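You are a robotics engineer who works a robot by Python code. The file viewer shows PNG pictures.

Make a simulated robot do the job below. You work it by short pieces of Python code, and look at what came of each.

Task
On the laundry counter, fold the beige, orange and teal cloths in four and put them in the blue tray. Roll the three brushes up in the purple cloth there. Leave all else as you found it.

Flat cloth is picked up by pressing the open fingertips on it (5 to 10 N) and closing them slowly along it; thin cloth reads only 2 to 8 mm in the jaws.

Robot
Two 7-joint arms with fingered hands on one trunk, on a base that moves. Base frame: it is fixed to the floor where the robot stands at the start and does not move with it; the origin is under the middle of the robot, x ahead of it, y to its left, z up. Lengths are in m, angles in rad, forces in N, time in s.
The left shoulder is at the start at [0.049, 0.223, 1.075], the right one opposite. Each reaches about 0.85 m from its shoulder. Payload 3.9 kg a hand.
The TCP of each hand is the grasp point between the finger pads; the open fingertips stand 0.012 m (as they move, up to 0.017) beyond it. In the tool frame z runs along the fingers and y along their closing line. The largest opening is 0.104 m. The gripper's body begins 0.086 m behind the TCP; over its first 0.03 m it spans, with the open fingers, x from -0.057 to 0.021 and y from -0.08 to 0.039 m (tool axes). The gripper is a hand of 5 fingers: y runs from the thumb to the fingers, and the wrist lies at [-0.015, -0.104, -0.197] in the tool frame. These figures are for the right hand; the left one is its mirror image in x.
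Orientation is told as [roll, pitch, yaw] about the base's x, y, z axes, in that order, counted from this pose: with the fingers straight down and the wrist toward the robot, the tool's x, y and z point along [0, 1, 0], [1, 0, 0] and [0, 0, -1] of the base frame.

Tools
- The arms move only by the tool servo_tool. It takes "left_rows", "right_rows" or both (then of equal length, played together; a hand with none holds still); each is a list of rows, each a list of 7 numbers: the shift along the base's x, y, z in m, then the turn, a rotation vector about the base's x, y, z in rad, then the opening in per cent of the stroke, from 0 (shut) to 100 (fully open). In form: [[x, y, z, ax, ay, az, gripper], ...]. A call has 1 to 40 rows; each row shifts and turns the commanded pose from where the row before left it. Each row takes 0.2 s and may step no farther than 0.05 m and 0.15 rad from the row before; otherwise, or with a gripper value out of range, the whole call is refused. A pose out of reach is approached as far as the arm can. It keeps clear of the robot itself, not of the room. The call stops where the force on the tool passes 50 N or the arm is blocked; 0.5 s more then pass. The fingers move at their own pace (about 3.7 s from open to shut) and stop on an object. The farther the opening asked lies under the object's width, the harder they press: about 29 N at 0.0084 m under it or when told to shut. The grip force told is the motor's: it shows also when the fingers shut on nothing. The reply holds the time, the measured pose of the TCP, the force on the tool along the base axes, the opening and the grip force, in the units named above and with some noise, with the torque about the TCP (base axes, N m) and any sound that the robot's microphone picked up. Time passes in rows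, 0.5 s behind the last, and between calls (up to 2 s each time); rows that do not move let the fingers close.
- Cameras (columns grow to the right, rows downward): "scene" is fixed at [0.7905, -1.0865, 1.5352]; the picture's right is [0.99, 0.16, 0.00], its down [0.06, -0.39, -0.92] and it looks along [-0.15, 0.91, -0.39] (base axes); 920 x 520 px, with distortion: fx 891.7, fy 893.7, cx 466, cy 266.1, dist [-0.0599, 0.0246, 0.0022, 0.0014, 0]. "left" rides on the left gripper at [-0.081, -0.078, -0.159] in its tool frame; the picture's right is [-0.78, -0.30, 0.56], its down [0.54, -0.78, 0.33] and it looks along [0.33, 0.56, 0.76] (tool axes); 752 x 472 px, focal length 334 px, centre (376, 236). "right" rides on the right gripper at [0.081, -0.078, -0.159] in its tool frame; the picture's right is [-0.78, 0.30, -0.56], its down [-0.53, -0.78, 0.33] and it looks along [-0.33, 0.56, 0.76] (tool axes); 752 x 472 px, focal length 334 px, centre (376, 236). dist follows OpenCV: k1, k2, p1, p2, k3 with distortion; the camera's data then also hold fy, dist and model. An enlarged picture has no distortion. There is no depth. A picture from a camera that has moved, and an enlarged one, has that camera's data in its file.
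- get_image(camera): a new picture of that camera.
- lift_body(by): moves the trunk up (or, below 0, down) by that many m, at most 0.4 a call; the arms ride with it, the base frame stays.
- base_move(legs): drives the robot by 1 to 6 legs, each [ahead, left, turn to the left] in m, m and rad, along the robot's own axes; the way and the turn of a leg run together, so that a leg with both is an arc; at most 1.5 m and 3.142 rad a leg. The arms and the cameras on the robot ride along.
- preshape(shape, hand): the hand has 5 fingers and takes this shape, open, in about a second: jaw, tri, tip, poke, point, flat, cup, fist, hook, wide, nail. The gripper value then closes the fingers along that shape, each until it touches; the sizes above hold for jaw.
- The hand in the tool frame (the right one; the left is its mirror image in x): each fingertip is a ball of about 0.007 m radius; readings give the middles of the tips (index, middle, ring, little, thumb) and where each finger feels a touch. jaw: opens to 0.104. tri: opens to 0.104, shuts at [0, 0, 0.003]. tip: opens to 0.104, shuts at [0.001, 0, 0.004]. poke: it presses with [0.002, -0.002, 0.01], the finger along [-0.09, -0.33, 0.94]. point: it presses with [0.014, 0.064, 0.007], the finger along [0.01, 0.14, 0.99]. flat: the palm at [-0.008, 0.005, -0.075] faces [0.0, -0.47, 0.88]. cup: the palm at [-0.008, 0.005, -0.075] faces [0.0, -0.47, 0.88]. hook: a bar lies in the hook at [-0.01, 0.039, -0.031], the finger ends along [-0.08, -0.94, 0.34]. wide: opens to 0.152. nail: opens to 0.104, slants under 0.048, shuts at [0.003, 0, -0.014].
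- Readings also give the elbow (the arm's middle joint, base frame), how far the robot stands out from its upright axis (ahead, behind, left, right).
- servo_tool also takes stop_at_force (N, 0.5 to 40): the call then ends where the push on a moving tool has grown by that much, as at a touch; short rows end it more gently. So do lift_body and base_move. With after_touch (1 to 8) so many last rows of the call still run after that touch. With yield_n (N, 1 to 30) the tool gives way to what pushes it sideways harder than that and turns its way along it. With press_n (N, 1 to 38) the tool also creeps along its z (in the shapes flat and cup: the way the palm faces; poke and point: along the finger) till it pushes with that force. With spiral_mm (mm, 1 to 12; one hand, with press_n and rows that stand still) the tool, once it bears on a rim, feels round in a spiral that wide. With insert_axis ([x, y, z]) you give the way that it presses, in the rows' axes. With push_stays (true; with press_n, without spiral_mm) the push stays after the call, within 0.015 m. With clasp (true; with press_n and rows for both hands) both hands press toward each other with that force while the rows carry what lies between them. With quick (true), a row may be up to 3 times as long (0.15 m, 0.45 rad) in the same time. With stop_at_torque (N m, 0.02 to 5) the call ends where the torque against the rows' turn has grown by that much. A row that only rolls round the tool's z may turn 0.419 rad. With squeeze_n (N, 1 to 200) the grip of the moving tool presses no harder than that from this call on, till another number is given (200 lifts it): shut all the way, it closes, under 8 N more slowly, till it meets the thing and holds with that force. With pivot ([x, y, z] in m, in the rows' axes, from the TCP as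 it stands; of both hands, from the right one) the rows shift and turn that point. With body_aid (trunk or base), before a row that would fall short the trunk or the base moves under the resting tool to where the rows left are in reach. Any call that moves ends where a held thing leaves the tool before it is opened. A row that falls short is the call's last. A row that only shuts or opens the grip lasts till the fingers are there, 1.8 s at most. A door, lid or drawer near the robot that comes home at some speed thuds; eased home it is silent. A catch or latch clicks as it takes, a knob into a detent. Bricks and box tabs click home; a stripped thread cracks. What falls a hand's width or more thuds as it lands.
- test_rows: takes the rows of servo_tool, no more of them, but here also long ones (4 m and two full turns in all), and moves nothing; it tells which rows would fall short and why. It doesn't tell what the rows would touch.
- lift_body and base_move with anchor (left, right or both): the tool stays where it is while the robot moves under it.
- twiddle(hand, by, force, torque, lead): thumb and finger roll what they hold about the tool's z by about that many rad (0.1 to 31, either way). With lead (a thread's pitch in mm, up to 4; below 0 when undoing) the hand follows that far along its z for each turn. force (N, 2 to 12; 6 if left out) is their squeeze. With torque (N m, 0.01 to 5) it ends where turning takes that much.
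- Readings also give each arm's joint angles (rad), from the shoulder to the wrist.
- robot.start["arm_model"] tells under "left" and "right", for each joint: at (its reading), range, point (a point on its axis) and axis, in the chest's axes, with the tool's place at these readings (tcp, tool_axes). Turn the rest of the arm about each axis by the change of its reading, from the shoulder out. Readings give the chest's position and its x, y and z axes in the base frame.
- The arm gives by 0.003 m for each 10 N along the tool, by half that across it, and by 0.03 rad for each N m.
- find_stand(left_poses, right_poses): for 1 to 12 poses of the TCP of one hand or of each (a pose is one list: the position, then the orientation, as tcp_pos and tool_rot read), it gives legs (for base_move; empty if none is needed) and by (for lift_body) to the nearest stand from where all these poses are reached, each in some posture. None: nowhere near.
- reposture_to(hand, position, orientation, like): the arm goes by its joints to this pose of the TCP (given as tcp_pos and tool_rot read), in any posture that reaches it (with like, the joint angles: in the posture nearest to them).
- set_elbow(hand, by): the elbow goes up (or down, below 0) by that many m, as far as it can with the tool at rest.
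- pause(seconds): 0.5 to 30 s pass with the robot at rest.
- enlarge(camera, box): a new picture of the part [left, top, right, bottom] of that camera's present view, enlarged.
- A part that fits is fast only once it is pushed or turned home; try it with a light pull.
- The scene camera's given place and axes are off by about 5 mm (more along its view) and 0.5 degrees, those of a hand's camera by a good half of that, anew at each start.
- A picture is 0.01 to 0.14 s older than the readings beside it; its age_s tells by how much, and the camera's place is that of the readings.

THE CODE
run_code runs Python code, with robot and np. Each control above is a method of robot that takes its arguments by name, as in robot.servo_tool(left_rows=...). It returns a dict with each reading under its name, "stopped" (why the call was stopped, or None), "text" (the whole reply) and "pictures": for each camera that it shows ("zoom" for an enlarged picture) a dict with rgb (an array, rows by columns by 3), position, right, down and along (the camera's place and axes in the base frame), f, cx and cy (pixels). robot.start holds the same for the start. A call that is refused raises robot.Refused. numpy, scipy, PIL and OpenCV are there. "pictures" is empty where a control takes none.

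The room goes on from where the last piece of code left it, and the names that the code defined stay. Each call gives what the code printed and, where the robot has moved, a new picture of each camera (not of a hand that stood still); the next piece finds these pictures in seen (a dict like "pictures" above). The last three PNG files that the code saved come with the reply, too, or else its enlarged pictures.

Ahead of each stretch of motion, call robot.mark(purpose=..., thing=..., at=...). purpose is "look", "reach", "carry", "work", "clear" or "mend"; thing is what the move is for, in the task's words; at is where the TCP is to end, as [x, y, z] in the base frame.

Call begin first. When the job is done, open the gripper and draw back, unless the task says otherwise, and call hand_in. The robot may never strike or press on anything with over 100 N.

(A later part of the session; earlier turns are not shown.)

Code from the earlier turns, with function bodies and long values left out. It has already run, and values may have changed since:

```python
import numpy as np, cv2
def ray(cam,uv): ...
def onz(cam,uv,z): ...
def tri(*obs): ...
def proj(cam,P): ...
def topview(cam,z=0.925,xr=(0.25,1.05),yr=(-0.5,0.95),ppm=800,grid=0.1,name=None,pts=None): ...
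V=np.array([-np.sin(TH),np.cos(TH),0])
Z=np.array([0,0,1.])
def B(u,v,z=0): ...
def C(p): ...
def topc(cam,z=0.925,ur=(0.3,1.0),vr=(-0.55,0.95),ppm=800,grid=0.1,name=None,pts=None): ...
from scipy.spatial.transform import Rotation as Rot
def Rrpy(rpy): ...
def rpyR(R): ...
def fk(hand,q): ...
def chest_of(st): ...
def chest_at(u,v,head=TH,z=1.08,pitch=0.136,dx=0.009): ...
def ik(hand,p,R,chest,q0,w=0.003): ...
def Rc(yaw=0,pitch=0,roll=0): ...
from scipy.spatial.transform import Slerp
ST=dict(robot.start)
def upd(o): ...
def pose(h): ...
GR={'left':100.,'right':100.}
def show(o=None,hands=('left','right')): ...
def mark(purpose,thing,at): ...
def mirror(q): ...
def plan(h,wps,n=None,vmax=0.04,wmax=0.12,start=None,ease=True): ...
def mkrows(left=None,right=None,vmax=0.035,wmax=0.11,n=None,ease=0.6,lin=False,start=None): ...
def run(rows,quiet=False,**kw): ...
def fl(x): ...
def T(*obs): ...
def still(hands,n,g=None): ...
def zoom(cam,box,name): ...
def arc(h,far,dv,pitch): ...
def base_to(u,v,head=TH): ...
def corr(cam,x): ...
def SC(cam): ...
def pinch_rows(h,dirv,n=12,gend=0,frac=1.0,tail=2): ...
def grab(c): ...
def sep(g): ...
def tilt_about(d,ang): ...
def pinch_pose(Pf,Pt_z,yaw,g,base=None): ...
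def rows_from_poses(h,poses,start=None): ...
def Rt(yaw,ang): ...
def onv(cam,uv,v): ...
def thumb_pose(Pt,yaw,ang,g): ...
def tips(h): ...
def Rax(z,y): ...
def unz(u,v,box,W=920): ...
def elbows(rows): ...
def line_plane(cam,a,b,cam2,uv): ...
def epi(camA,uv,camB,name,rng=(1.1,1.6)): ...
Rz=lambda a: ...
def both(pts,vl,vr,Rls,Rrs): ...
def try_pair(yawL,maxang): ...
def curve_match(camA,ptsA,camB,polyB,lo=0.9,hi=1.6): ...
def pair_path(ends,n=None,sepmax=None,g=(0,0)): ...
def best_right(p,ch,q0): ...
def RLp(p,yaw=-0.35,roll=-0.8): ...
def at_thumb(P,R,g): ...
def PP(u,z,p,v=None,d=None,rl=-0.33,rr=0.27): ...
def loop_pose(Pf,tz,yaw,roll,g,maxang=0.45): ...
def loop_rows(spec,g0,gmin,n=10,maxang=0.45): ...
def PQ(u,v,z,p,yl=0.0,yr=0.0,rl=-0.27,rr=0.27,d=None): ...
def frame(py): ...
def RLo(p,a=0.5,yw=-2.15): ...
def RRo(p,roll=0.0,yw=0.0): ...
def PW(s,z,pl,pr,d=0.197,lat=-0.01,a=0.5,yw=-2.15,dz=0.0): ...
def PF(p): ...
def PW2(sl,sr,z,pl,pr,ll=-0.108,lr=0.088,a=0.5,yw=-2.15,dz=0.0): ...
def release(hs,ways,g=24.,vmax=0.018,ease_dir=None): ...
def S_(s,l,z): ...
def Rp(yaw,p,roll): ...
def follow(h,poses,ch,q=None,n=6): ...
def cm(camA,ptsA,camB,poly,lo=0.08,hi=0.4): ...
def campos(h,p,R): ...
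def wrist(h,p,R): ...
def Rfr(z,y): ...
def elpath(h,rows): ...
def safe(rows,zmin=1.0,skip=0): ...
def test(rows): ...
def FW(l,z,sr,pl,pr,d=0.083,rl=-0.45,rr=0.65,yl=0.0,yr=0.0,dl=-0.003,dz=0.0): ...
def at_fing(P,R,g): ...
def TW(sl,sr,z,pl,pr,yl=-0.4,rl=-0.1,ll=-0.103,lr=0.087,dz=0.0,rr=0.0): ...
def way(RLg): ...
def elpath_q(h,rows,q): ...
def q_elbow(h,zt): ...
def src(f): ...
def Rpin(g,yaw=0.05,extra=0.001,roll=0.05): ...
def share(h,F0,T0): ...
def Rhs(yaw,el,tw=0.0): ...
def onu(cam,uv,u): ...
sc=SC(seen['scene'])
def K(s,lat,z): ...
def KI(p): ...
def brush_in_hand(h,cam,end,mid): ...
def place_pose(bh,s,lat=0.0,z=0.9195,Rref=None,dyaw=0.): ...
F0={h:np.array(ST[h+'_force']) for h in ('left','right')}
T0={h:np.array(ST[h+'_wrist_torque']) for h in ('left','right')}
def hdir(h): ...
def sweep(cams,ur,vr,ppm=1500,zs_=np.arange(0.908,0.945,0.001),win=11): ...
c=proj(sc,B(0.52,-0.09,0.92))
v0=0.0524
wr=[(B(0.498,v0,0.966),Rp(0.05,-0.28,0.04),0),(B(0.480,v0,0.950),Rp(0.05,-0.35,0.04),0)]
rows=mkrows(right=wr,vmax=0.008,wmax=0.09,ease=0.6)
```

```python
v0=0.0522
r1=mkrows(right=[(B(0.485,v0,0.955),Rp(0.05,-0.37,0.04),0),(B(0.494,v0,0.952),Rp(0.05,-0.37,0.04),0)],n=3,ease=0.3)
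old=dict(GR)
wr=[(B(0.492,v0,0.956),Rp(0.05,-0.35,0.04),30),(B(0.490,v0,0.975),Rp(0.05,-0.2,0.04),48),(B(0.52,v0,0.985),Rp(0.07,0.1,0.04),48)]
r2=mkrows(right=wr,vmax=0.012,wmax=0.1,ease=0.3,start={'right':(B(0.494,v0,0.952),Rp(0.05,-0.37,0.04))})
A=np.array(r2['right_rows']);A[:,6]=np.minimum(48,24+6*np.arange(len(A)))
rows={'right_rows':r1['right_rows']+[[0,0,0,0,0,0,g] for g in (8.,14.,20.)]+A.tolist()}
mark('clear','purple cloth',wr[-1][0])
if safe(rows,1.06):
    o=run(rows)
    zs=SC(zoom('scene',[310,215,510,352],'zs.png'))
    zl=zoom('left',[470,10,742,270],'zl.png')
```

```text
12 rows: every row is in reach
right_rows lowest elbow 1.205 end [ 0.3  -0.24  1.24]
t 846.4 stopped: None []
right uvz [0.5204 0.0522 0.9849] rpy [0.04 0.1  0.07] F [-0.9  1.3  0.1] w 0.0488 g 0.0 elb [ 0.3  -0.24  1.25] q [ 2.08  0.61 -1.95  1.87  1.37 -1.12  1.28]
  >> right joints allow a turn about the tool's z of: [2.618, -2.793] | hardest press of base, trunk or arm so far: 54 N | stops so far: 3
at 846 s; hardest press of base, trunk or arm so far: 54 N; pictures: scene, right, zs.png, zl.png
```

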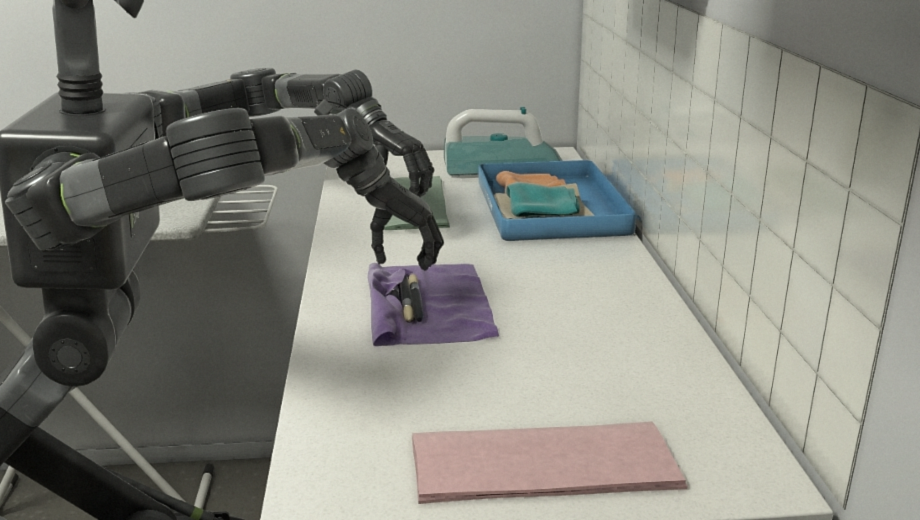

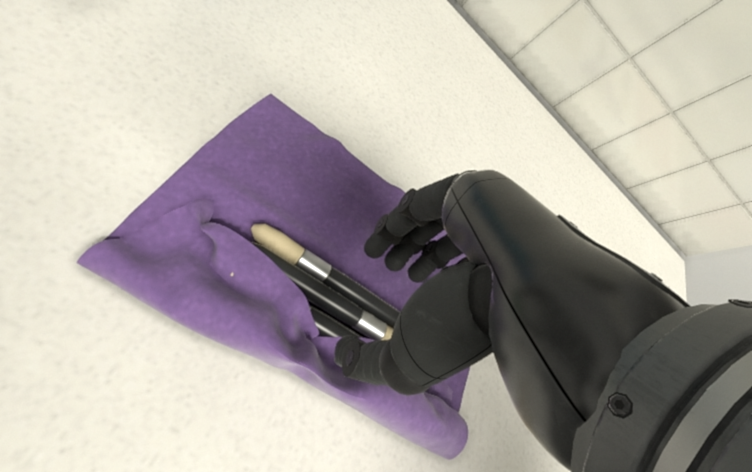

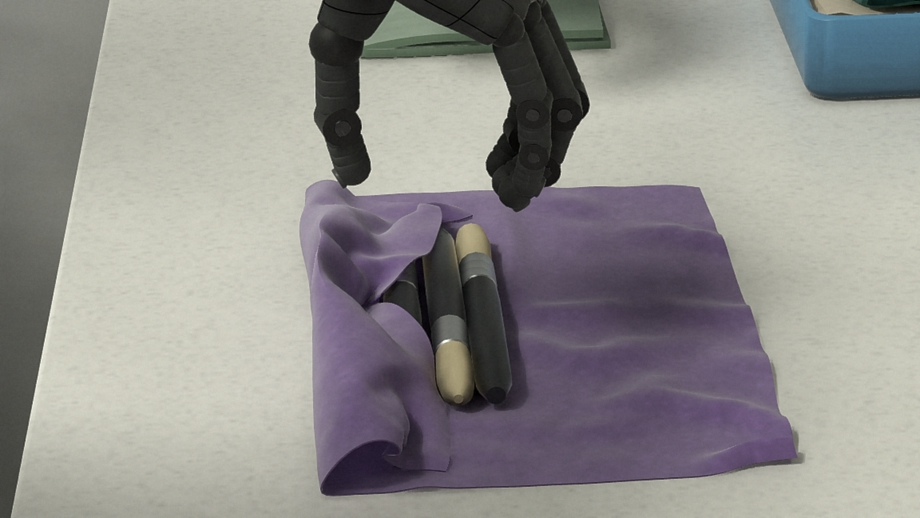

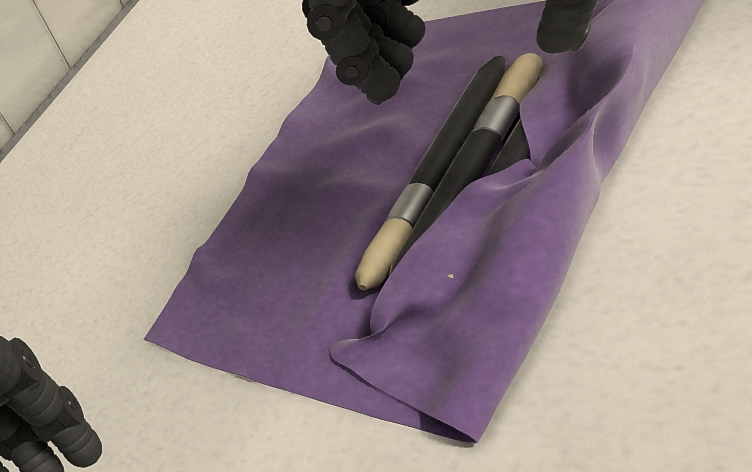

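```python
zl=zoom('left',[560,130,680,270],'zl.png')
zr=zoom('right',[70,180,330,340],'zr.png')
c=proj(sc,B(0.50,-0.06,0.92));z2=SC(zoom('scene',[c[0]-50,c[1]-35,c[0]+50,c[1]+21],'z2.png'))
```

```text
at 846 s; hardest press of base, trunk or arm so far: 54 N; pictures: zl.png, zr.png, z2.png
```

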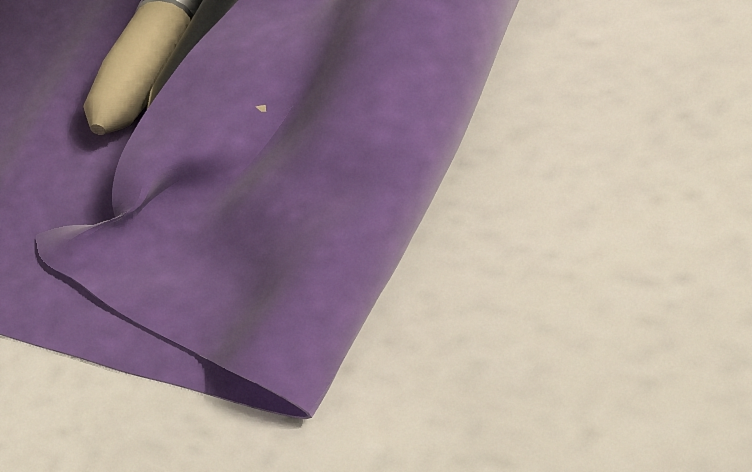

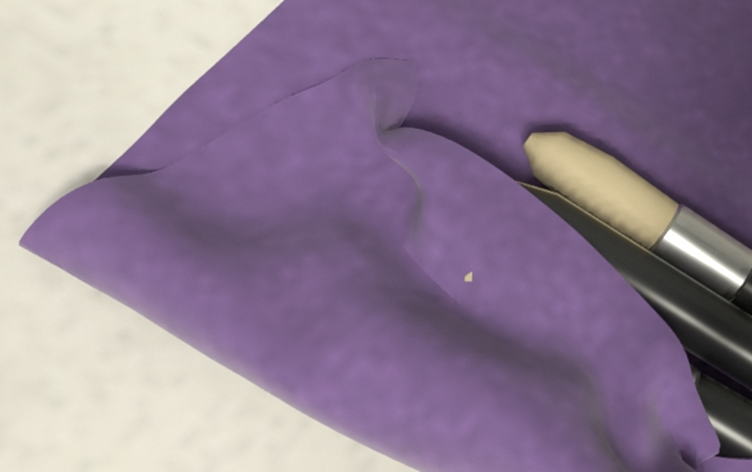

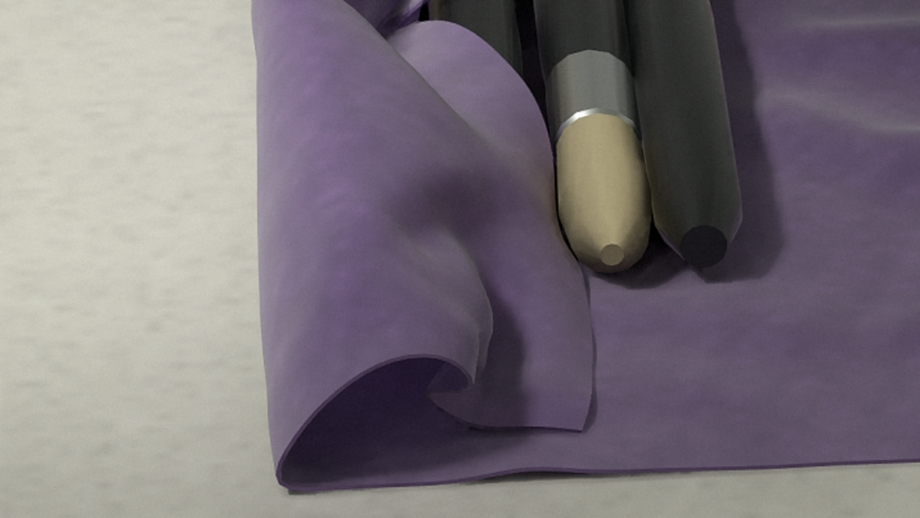

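```python
c=proj(sc,B(0.50,0.14,0.92));z1=SC(zoom('scene',[c[0]-50,c[1]-25,c[0]+50,c[1]+31],'z1.png'))
zr2=zoom('right',[340,370,500,470],'zr2.png')
r=grab('right');a=topc(r,z=0.921,ur=(0.42,0.70),vr=(-0.13,0.23),ppm=2500,grid=0.02,name='t.png')
```

```text
at 846 s; hardest press of base, trunk or arm so far: 54 N; pictures: z1.png, zr2.png, t.png
```

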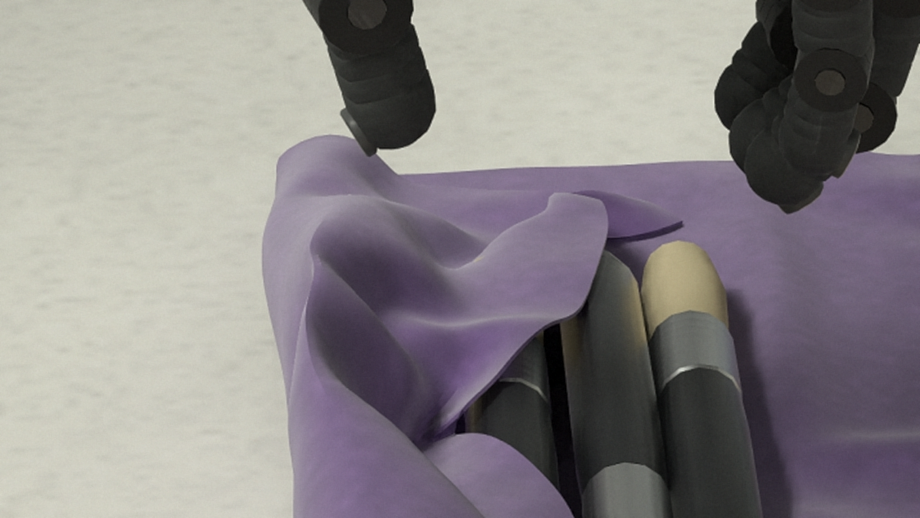

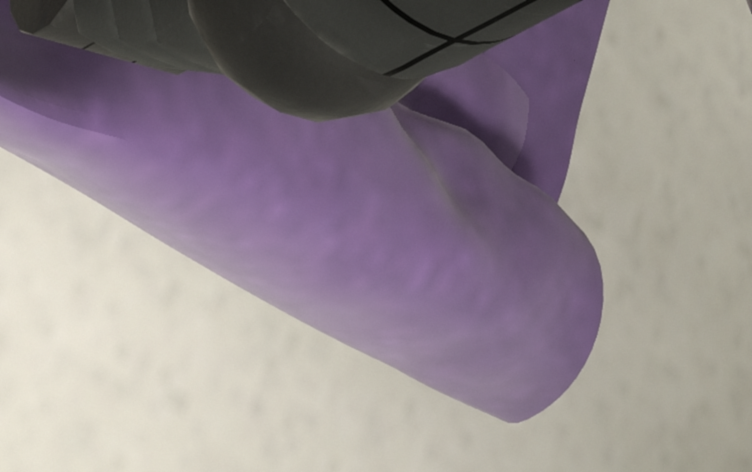

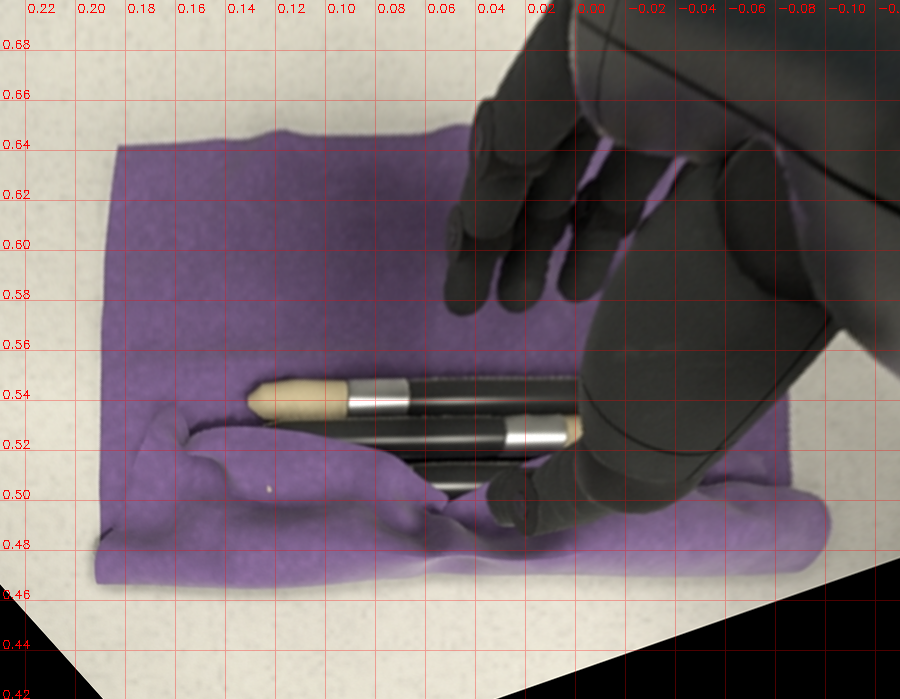

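```python
for nm,obs in [('kink',[(zl,(117,217)),(zr,(382,131))]),('tip',[(zl,(36,238)),(zr,(412,60)),(z1,(682,223))]),('dot',[(zl,(261,108)),(zr,(468,277))]),('Ctip',[(zl,(97,129)),(zr,(527,143))]),('foldL',[(zl,(312,417)),(zr,(20,243))])]:
    p,e=tri(*obs);print(nm,np.round(C(p),4),e)
print(curve_match(zr,[(400,128),(440,137),(480,155),(520,182)],z1,[(552,193),(580,194),(602,200),(607,225),(603,255),(590,290),(575,313)],lo=0.2,hi=0.32))
print(curve_match(zl,[(112,195),(120,160),(135,128),(160,85)],z1,[(552,193),(580,194),(602,200),(607,225),(603,255),(590,290),(575,313)],lo=0.25,hi=0.4))
print('right side edge',curve_match(z2,[(300,430),(340,385),(380,360),(420,354),(455,365),(472,383)],zr2,[(515,422),(560,400),(592,355),(603,290),(595,250),(560,205),(515,170)],lo=1.1,hi=1.5))
print('ridge',curve_match(z2,[(488,340),(490,300),(470,260),(440,235)],zr2,[(515,170),(470,130),(430,115),(395,103)],lo=1.1,hi=1.5))
print('tongue',[np.round(C(onz(z2,p,0.914)),4) for p in [(582,431),(594,350),(585,270),(480,427)]],'B end',np.round(C(onz(z2,(611,254),0.92)),4),'C end',np.round(C(onz(z2,(705,246),0.92)),4))
```

```text
kink [0.522  0.1565 0.9191] [0.0004, 0.0004]
tip [0.5416 0.1626 0.9117] [0.0007, 0.0016, 0.001]
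dot [0.5035 0.1222 0.9232] [0.0005, 0.0005]
Ctip [0.5394 0.13   0.9179] [0.0003, 0.0003]
foldL [0.4665 0.1927 0.9149] [0.0005, 0.0005]
[[ 0.525  0.154  0.921  0.144]
 [ 0.527  0.146  0.925  7.7  ]
 [ 0.527  0.136  0.929 10.644]
 [ 0.526  0.126  0.933  3.793]]
[[0.526 0.149 0.917 0.251]
 [0.526 0.144 0.925 0.099]
 [0.525 0.135 0.927 0.157]
 [0.522 0.127 0.933 0.165]]
right side edge [[ 0.474 -0.093  0.921  0.647]
 [ 0.48  -0.093  0.929  1.14 ]
 [ 0.486 -0.092  0.932  1.131]
 [ 0.493 -0.091  0.932  0.679]
 [ 0.498 -0.091  0.93   0.673]
 [ 0.501 -0.092  0.927  0.364]]
ridge [[ 0.504 -0.073  0.925  8.972]
 [ 0.504 -0.068  0.929  0.338]
 [ 0.502 -0.064  0.935  9.434]
 [ 0.497 -0.061  0.938 34.956]]
tongue [array([ 0.5179, -0.0853,  0.914 ]), array([ 0.5211, -0.0579,  0.914 ]), array([ 0.5209, -0.0295,  0.914 ]), array([ 0.5018, -0.0822,  0.914 ])] B end [ 0.525  -0.0359  0.92  ] C end [ 0.5405 -0.0347  0.92  ]
at 846 s; hardest press of base, trunk or arm so far: 54 N; pictures: none, as the robot has not moved
```

```python
gL=38;RL_=Rp(0.02,0.2,-0.04);FL=B(0.553,0.149,0.9215)
gR=34;RR_=Rp(0.15,0.5,0.04);FR=B(0.521,-0.064,0.9232)
wl=[(B(0.53,0.27,1.0),Rp(-0.4,-0.05,-0.08),gL),(at_fing(FL+0.04*Z+0.02*V,RL_,gL)),at_fing(FL+0.018*Z,RL_,gL),at_fing(FL,RL_,gL)]
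wr=[(B(0.515,0.0,0.985),Rp(0.1,0.28,0.04),40),at_fing(FR+0.04*Z+0.005*V,RR_,gR),at_fing(FR+0.018*Z,RR_,gR),at_fing(FR,RR_,gR)]
rows=mkrows(left=wl,right=wr,vmax=0.016,wmax=0.09,ease=0.9)
print(np.linalg.norm(campos('left',*wl[-1][:2])-campos('right',*wr[-1][:2])))
mark('mend','purple cloth',wr[-1][0])
if safe(rows,1.06):
    o=run(rows)
    print(tips('left'));print(tips('right'))
    zl=zoom('left',[290,190,490,380],'zl.png');zr=zoom('right',[260,200,460,390],'zr.png')
    c=proj(sc,B(0.50,-0.06,0.92));z2=SC(zoom('scene',[c[0]-50,c[1]-35,c[0]+50,c[1]+21],'z2.png'))
```

```text
0.06809388181780919
16 rows: every row is in reach
left_rows lowest elbow 1.137 end [0.36 0.46 1.14]
right_rows lowest elbow 1.209 end [ 0.28 -0.29  1.21]
t 850.4 stopped: None []
left uvz [0.5274 0.1469 0.9308] rpy [-0.04  0.2   0.02] F [-1.2 -0.7  0.3] w 0.0396 g 0.1 elb [0.36 0.46 1.14] q [ 1.66  0.31 -1.56  1.62  1.16 -1.45  1.36]
right uvz [ 0.5016 -0.0676  0.9385] rpy [0.04 0.49 0.15] F [-0.9  1.4 -0.1] w 0.0364 g 0.1 elb [ 0.28 -0.29  1.21] q [ 1.98  0.78 -1.98  1.64  1.73 -1.25  0.69]
  >> left joints allow a turn about the tool's z of: [2.443, -1.745] | right joints allow a turn about the tool's z of: [1.92, -1.92] | hardest press of base, trunk or arm so far: 54 N | stops so far: 3
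[[0.553  0.1408 0.9211]
 [0.5523 0.1585 0.9212]
 [0.5527 0.1751 0.9238]
 [0.5576 0.1907 0.9363]
 [0.4988 0.1466 0.934 ]]
[[ 0.5211 -0.0589  0.9229]
 [ 0.523  -0.0758  0.9228]
 [ 0.527  -0.0919  0.9249]
 [ 0.5372 -0.1065  0.9339]
 [ 0.478  -0.071   0.9478]]
at 850 s; hardest press of base, trunk or arm so far: 54 N; pictures: scene, right, left, zl.png, zr.png, z2.png
```

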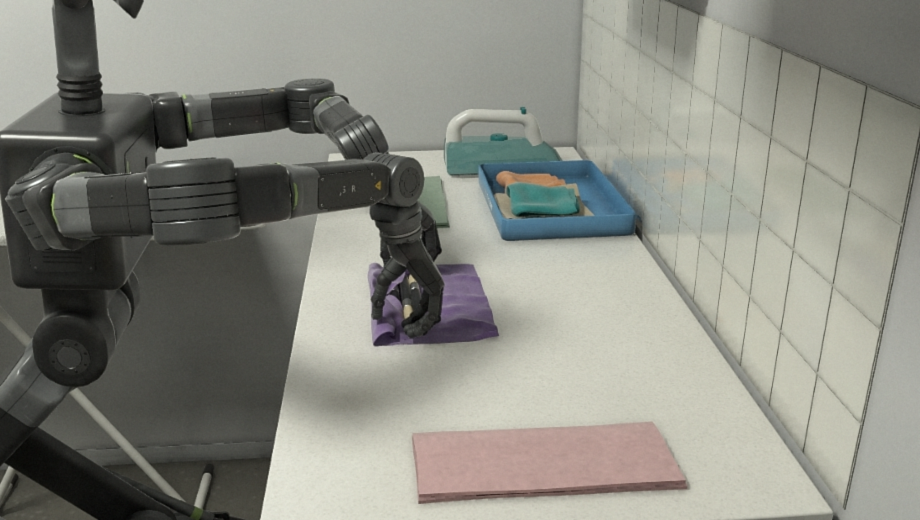

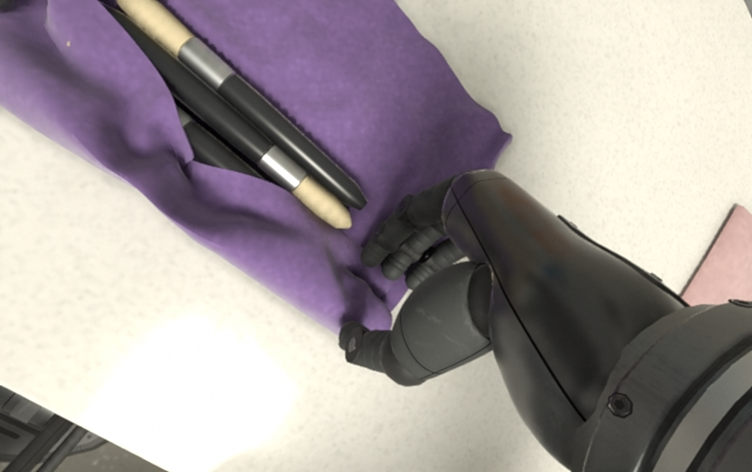

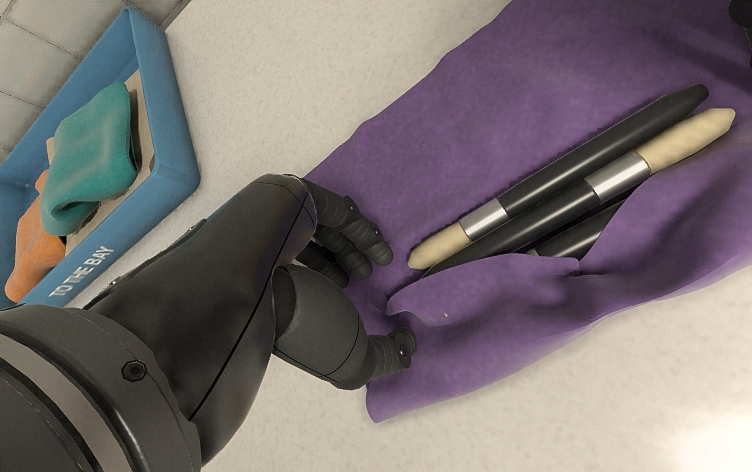

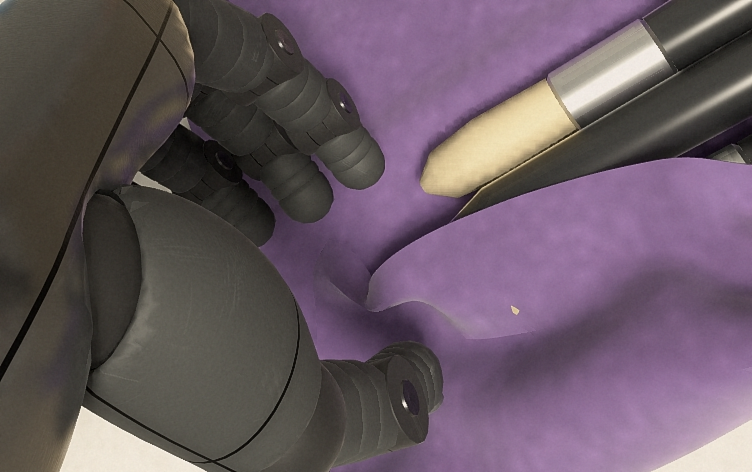

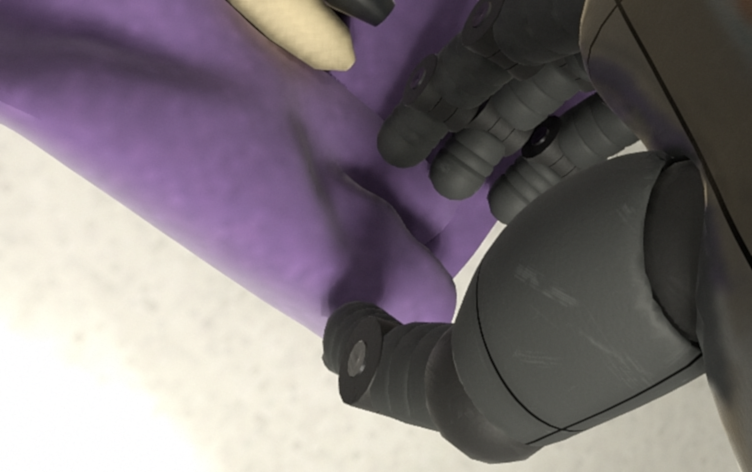

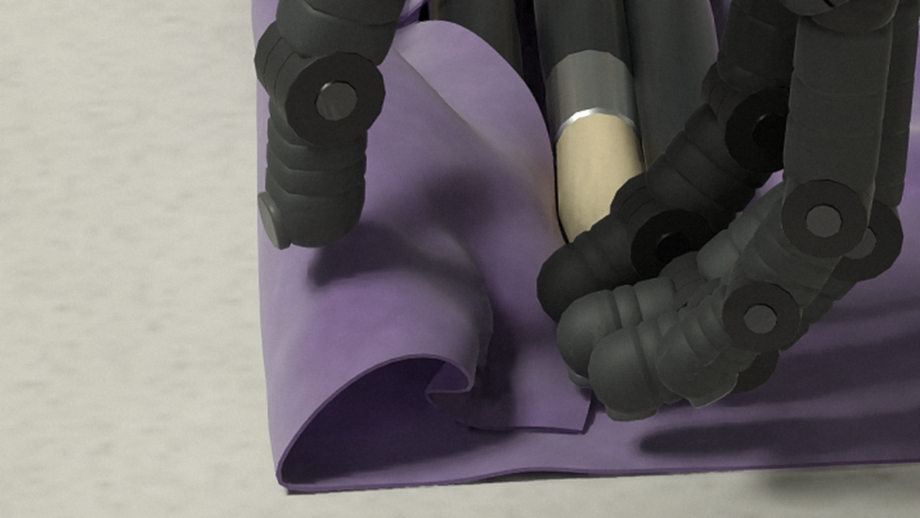

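```python
def close_path(h,F0_,F1_,R0,R1,g0,g1,n=7):
    sl=Slerp([0,1],Rot.from_matrix([R0,R1]));ps=[]
    for t in np.linspace(0,1,n+1)[1:]:
        g=g0+(g1-g0)*t;p,R,_=at_fing(F0_+(F1_-F0_)*t,sl(t).as_matrix(),g);ps.append((p,R,g))
    return rows_from_poses(h,ps)
rl=close_path('left',FL+0.002*V,B(0.5165,0.151,0.9212),RL_,Rp(0.02,0.15,-0.04),gL,8)
rr=close_path('right',FR-0.005*V,B(0.5045,-0.072,0.9228),RR_,Rp(0.15,0.35,0.04),gR,8)
rows={**rl,**rr}
for k in rows: rows[k]=rows[k]+[[0,0,0,0,0,0,0.]]*2
if safe(rows,1.06):
    o=run(rows,squeeze_n=16)
    print(tips('left'));print(tips('right'))
    zl=zoom('left',[290,190,490,380],'zl.png');zr=zoom('right',[260,200,460,390],'zr.png')
    c=proj(sc,B(0.50,-0.06,0.92));z2=SC(zoom('scene',[c[0]-50,c[1]-35,c[0]+50,c[1]+21],'z2.png'))
```

```text
9 rows: every row is in reach
left_rows lowest elbow 1.139 end [0.36 0.47 1.14]
right_rows lowest elbow 1.205 end [ 0.26 -0.31  1.2 ]
t 853.0 stopped: None []
left uvz [0.5053 0.1515 0.9272] rpy [-0.04  0.16  0.02] F [-0.7 -0.7  0.1] w 0.0056 g 15.9 elb [0.36 0.47 1.14] q [ 1.66  0.35 -1.59  1.75  1.11 -1.45  1.47]
right uvz [ 0.4953 -0.0736  0.9306] rpy [0.03 0.35 0.14] F [-0.7  1.1  0. ] w 0.0068 g 15.7 elb [ 0.26 -0.31  1.21] q [ 2.    0.87 -1.99  1.8   1.57 -1.15  0.79]
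  >> left_mean force: [-0.62, -1.1, 0.2] | right_mean force: [-1.03, 0.95, -0.1] | left joints allow a turn about the tool's z of: [2.793, -2.094] | right joints allow a turn about the tool's z of: [2.443, -2.094] | hardest press of base, trunk or arm so far: 54 N | stops so far: 3
[[0.5107 0.1451 0.9234]
 [0.5094 0.1622 0.9233]
 [0.5083 0.1799 0.925 ]
 [0.5116 0.1956 0.9361]
 [0.5042 0.1514 0.9293]]
[[ 0.5037 -0.0673  0.923 ]
 [ 0.503  -0.0828  0.9253]
 [ 0.5044 -0.1008  0.9288]
 [ 0.5126 -0.1151  0.9378]
 [ 0.494  -0.0723  0.931 ]]
at 853 s; hardest press of base, trunk or arm so far: 54 N; pictures: scene, right, left, zl.png, zr.png, z2.png
```

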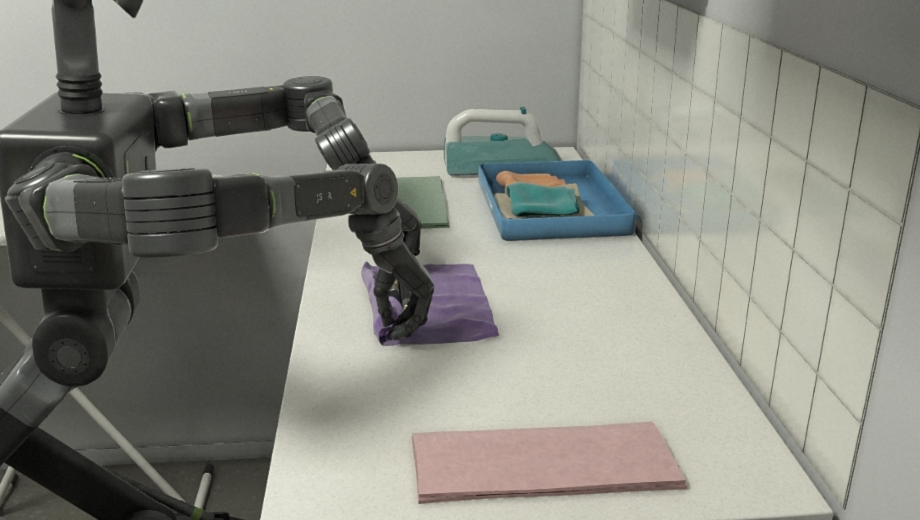

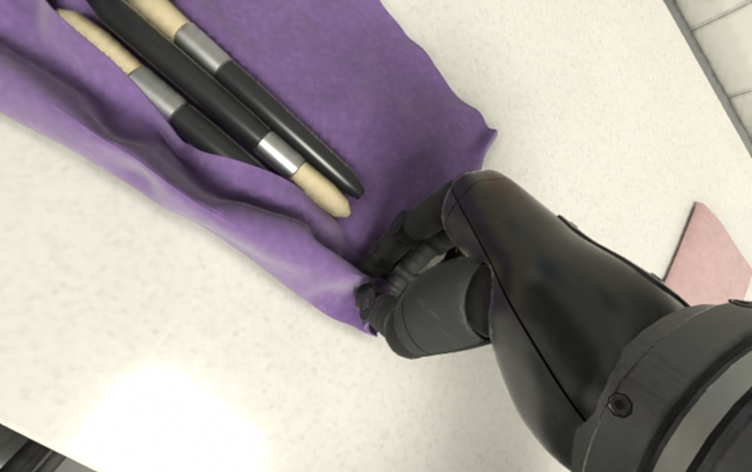

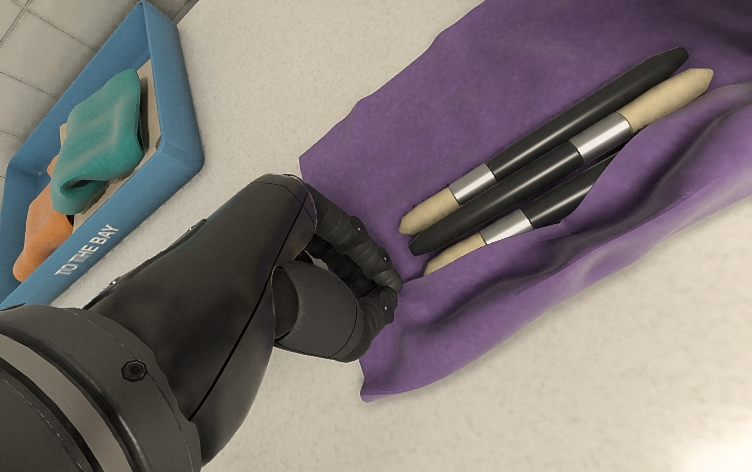

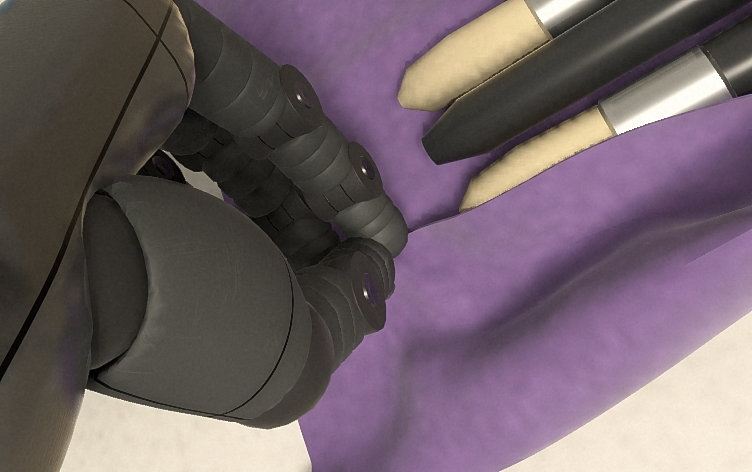

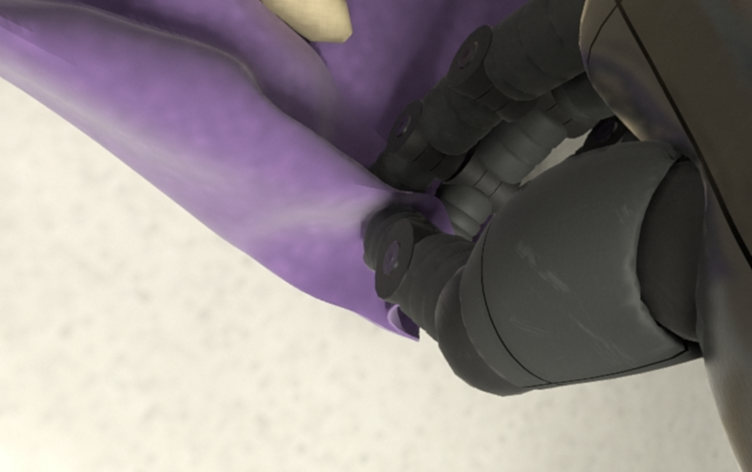

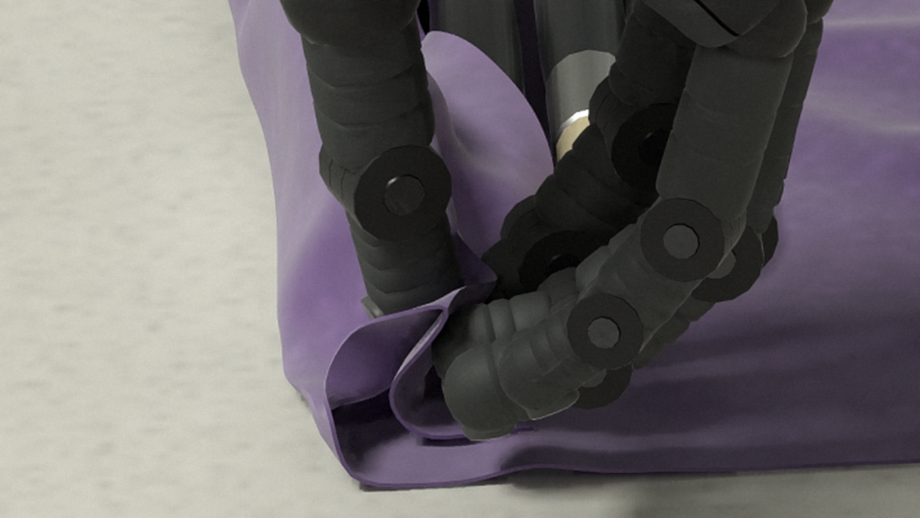

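```python
pl,Rl=pose('left');pr,Rr=pose('right')
rows=mkrows(left=[(pl+B(0,0.003,0.016),Rl,0)],right=[(pr+B(0,0,0.014),Rp(0.15,0.25,0.04),0)],n=4,ease=0.6)
mark('mend','purple cloth',pr+0.014*Z)
o=run(rows)
zl=zoom('left',[290,190,490,380],'zl.png')
zs=SC(zoom('scene',[310,215,510,352],'zs.png'))
```

```text
t 854.3 stopped: stopped in row 4 (left hand): the held thing left the tool; the commanded pose is now the measured one []
left uvz [0.5059 0.1546 0.941 ] rpy [-0.04  0.16  0.02] F [-1.1 -0.9  0.3] w 0.0 g 4.2 elb [0.36 0.47 1.15] q [ 1.68  0.36 -1.57  1.75  1.13 -1.47  1.45]
right uvz [ 0.4952 -0.0734  0.9424] rpy [0.04 0.27 0.15] F [-0.8  1.1 -0.5] w 0.0054 g 15.9 elb [ 0.24 -0.32  1.21] q [ 2.02  0.92 -1.98  1.88  1.5  -1.11  0.84]
  >> left joints allow a turn about the tool's z of: [2.793, -2.094] | right joints allow a turn about the tool's z of: [2.618, -2.269] | hardest press of base, trunk or arm so far: 54 N | stops so far: 3 | stopped in row 4 (left hand): the held thing left the tool; the commanded pose is now the measured one
at 854 s; hardest press of base, trunk or arm so far: 54 N; pictures: scene, right, left, zl.png, zs.png
```

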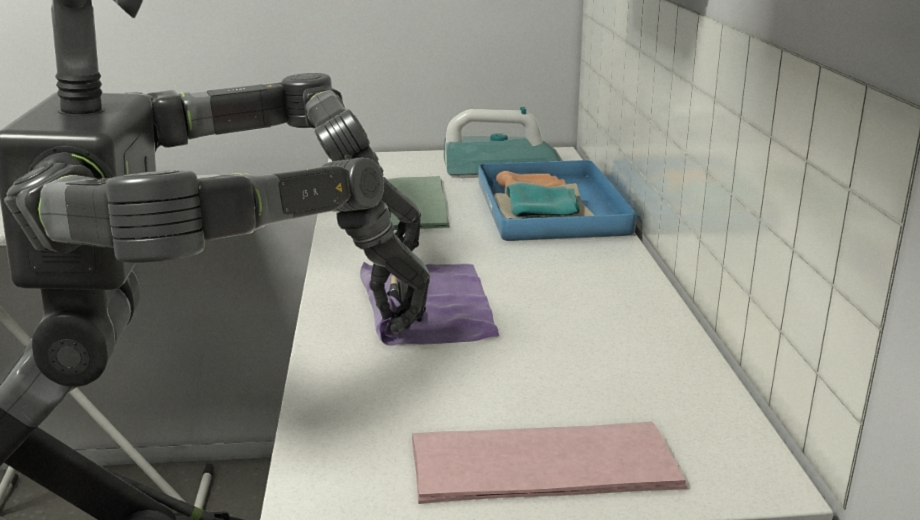

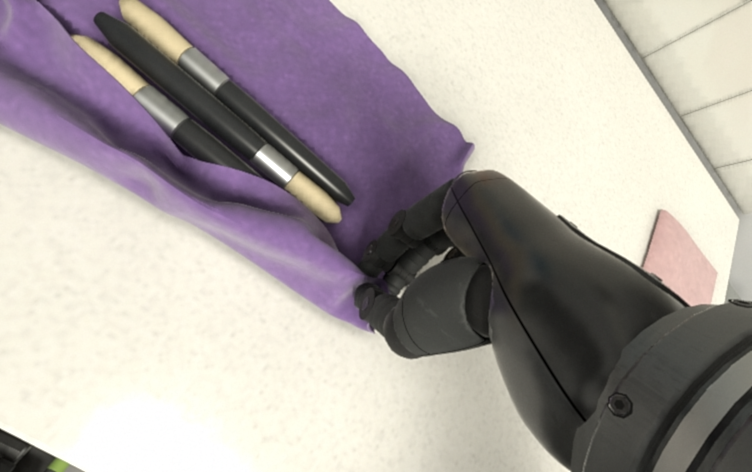

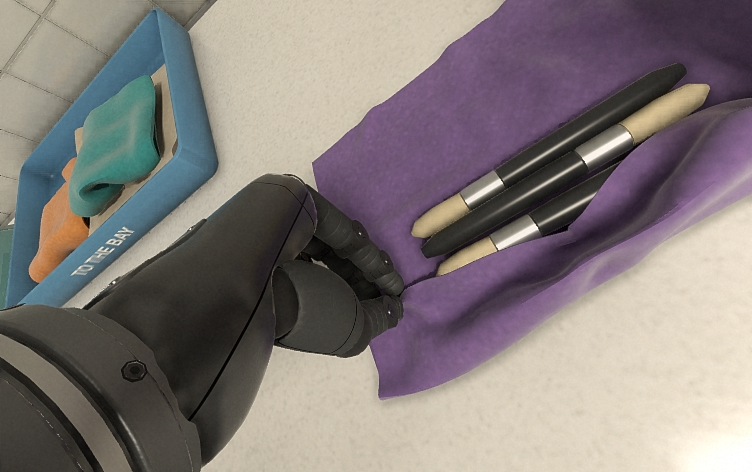

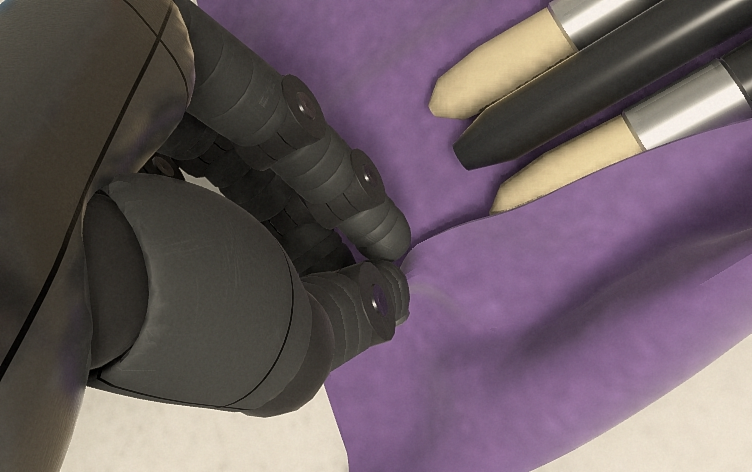

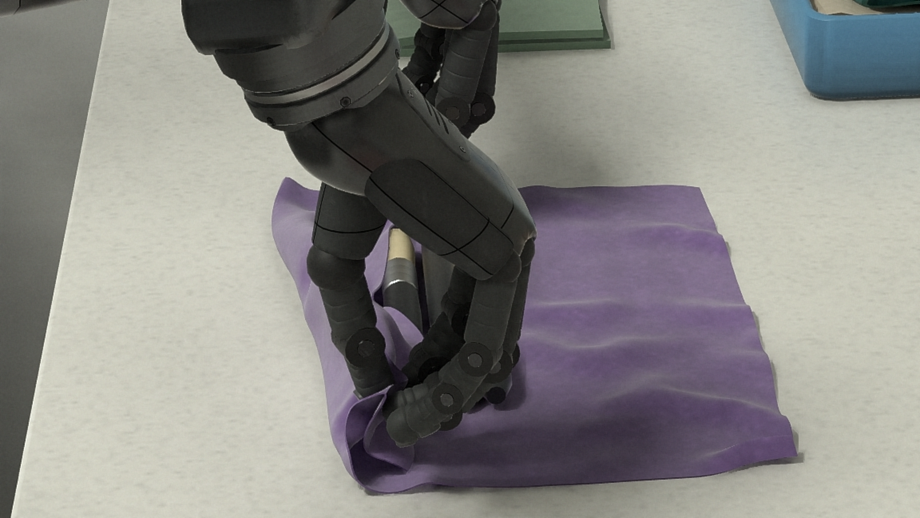

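```python
def tz_thumb(g): return float(np.interp(g,[10,14,20,28,46],[-0.0005,0.0,0.0015,0.0033,0.004]))
def pose_thumb(P,yaw,roll,g,dzf,maxp=0.25):
    "thumb's middle at P, fingertips dzf higher"
    pt=-np.arcsin(np.clip((dzf+0.0037-tz_thumb(g))/sep(g),-maxp,maxp));R=Rp(yaw,pt,roll)
    return P-R@np.array([0,-sep(g)/2,tz_thumb(g)]),R,g
l=seen['left']
print('edge',[np.round(C(onz(zl,p,z)),4) for p,z in [((415,245),0.921),((450,230),0.924),((490,214),0.926)]],'valley',[np.round(C(onz(zl,p,0.915)),4) for p in [(430,370),(500,360)]],'fold',np.round(C(onz(l,(381,399),0.915)),4))
gL=38;TL=B(0.473,0.153,0.9215)
w=[pose_thumb(TL+0.022*Z,0.0,-0.04,gL,0.0015),pose_thumb(TL+0.008*Z,0.0,-0.04,gL,0.0015),pose_thumb(TL,0.0,-0.04,gL,0.0015)]
rows=mkrows(left=w,n=8,ease=0.4)
A=np.array(rows['left_rows']);A[:,6]=np.minimum(gL,7*np.arange(1,len(A)+1));rows={'left_rows':A.tolist()}
F0['left']=np.array(ST['left_force']);T0['left']=np.array(ST['left_wrist_torque'])
mark('mend','purple cloth',w[-1][0])
if safe(rows,1.06):
    o=run(rows)
    share('left',F0['left'],T0['left']);print(tips('left'))
    zl=zoom('left',[290,190,490,400],'zl.png')
```

```text
edge [array([0.5093, 0.1459, 0.921 ]), array([0.5076, 0.1352, 0.924 ]), array([0.5059, 0.1241, 0.926 ])] valley [array([0.4816, 0.1574, 0.915 ]), array([0.4767, 0.14  , 0.915 ])] fold [0.4577 0.1913 0.915 ]
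8 rows: every row is in reach
left_rows lowest elbow 1.14 end [0.36 0.48 1.14]
t 856.3 stopped: None []
left uvz [0.4998 0.1536 0.926 ] rpy [-0.04 -0.03  0.  ] F [-0.8 -0.6  0.5] w 0.0396 g 0.1 elb [0.36 0.48 1.14] q [ 1.65  0.38 -1.63  1.91  0.88 -1.47  1.6 ]
  >> left joints allow a turn about the tool's z of: [3.84, -1.92] | hardest press of base, trunk or arm so far: 54 N | stops so far: 3
dF [0.3 0.2 0.2] centre of load x,y -0.1615 -0.409 touch [None, None, None, None, [-0.0041, -0.0282, 0.0127]]
[[0.5273 0.1476 0.9227]
 [0.527  0.1648 0.9214]
 [0.5276 0.1817 0.926 ]
 [0.5284 0.1956 0.9369]
 [0.4723 0.1538 0.9228]]
at 856 s; hardest press of base, trunk or arm so far: 54 N; pictures: scene, left, zl.png
```

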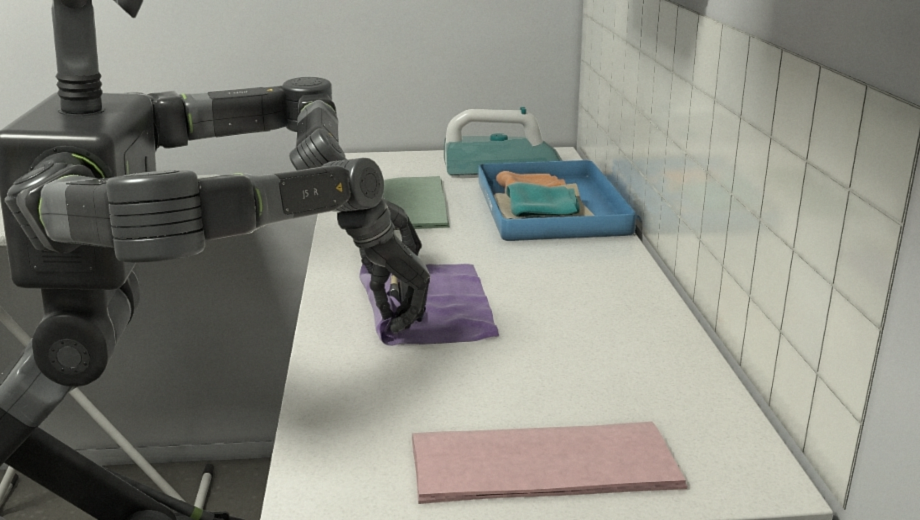

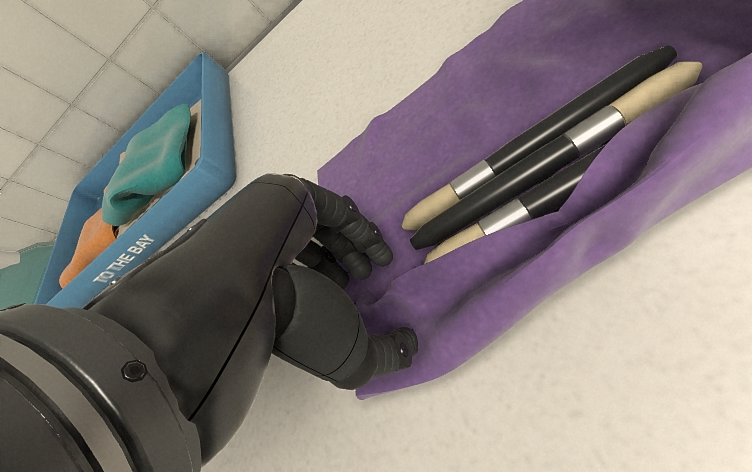

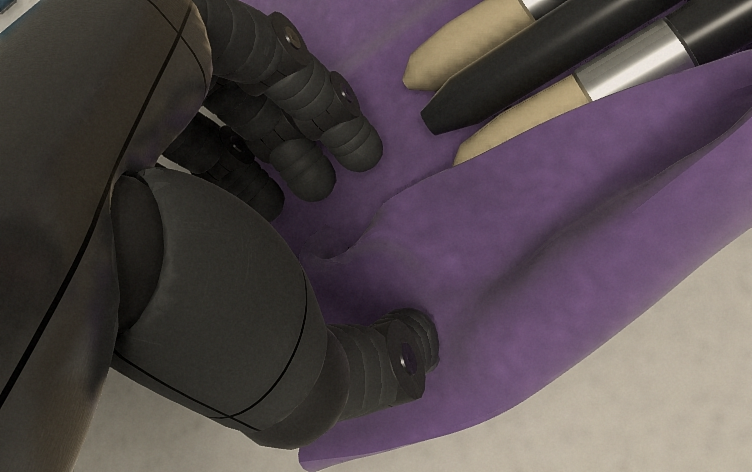

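```python
TL=B(0.477,0.153,0.9183)
ps=[pose_thumb(TL+0.0015*Z,0.0,-0.04,36,0.0015),pose_thumb(TL,0.0,-0.04,34,0.0022)]
ps+=[pose_thumb(TL,0.0,-0.04,g,0.0022) for g in (30,26,22,18)]
rows=rows_from_poses('left',ps)
o=run(rows,squeeze_n=16)
share('left',F0['left'],T0['left']);print(tips('left'))
zl=zoom('left',[310,210,470,370],'zl.png')
```

```text
t 858.1 stopped: None []
left uvz [0.4928 0.1523 0.921 ] rpy [-0.04 -0.15 -0.  ] F [-1.1 -0.2  0.3] w 0.0184 g 8.8 elb [0.36 0.48 1.14] q [ 1.65  0.38 -1.7   2.01  0.72 -1.5   1.72]
  >> left joints allow a turn about the tool's z of: [4.189, -1.571] | hardest press of base, trunk or arm so far: 54 N | stops so far: 3
dF [-0.   0.6  0. ] centre of load x,y -2.5216 -1.4674 touch [None, None, None, None, [-0.0041, -0.0282, 0.0127]]
[[0.5042 0.1464 0.9208]
 [0.5066 0.1632 0.9201]
 [0.5064 0.1799 0.9213]
 [0.5071 0.1962 0.9329]
 [0.489  0.1512 0.9225]]
at 859 s; hardest press of base, trunk or arm so far: 54 N; pictures: scene, left, zl.png
```

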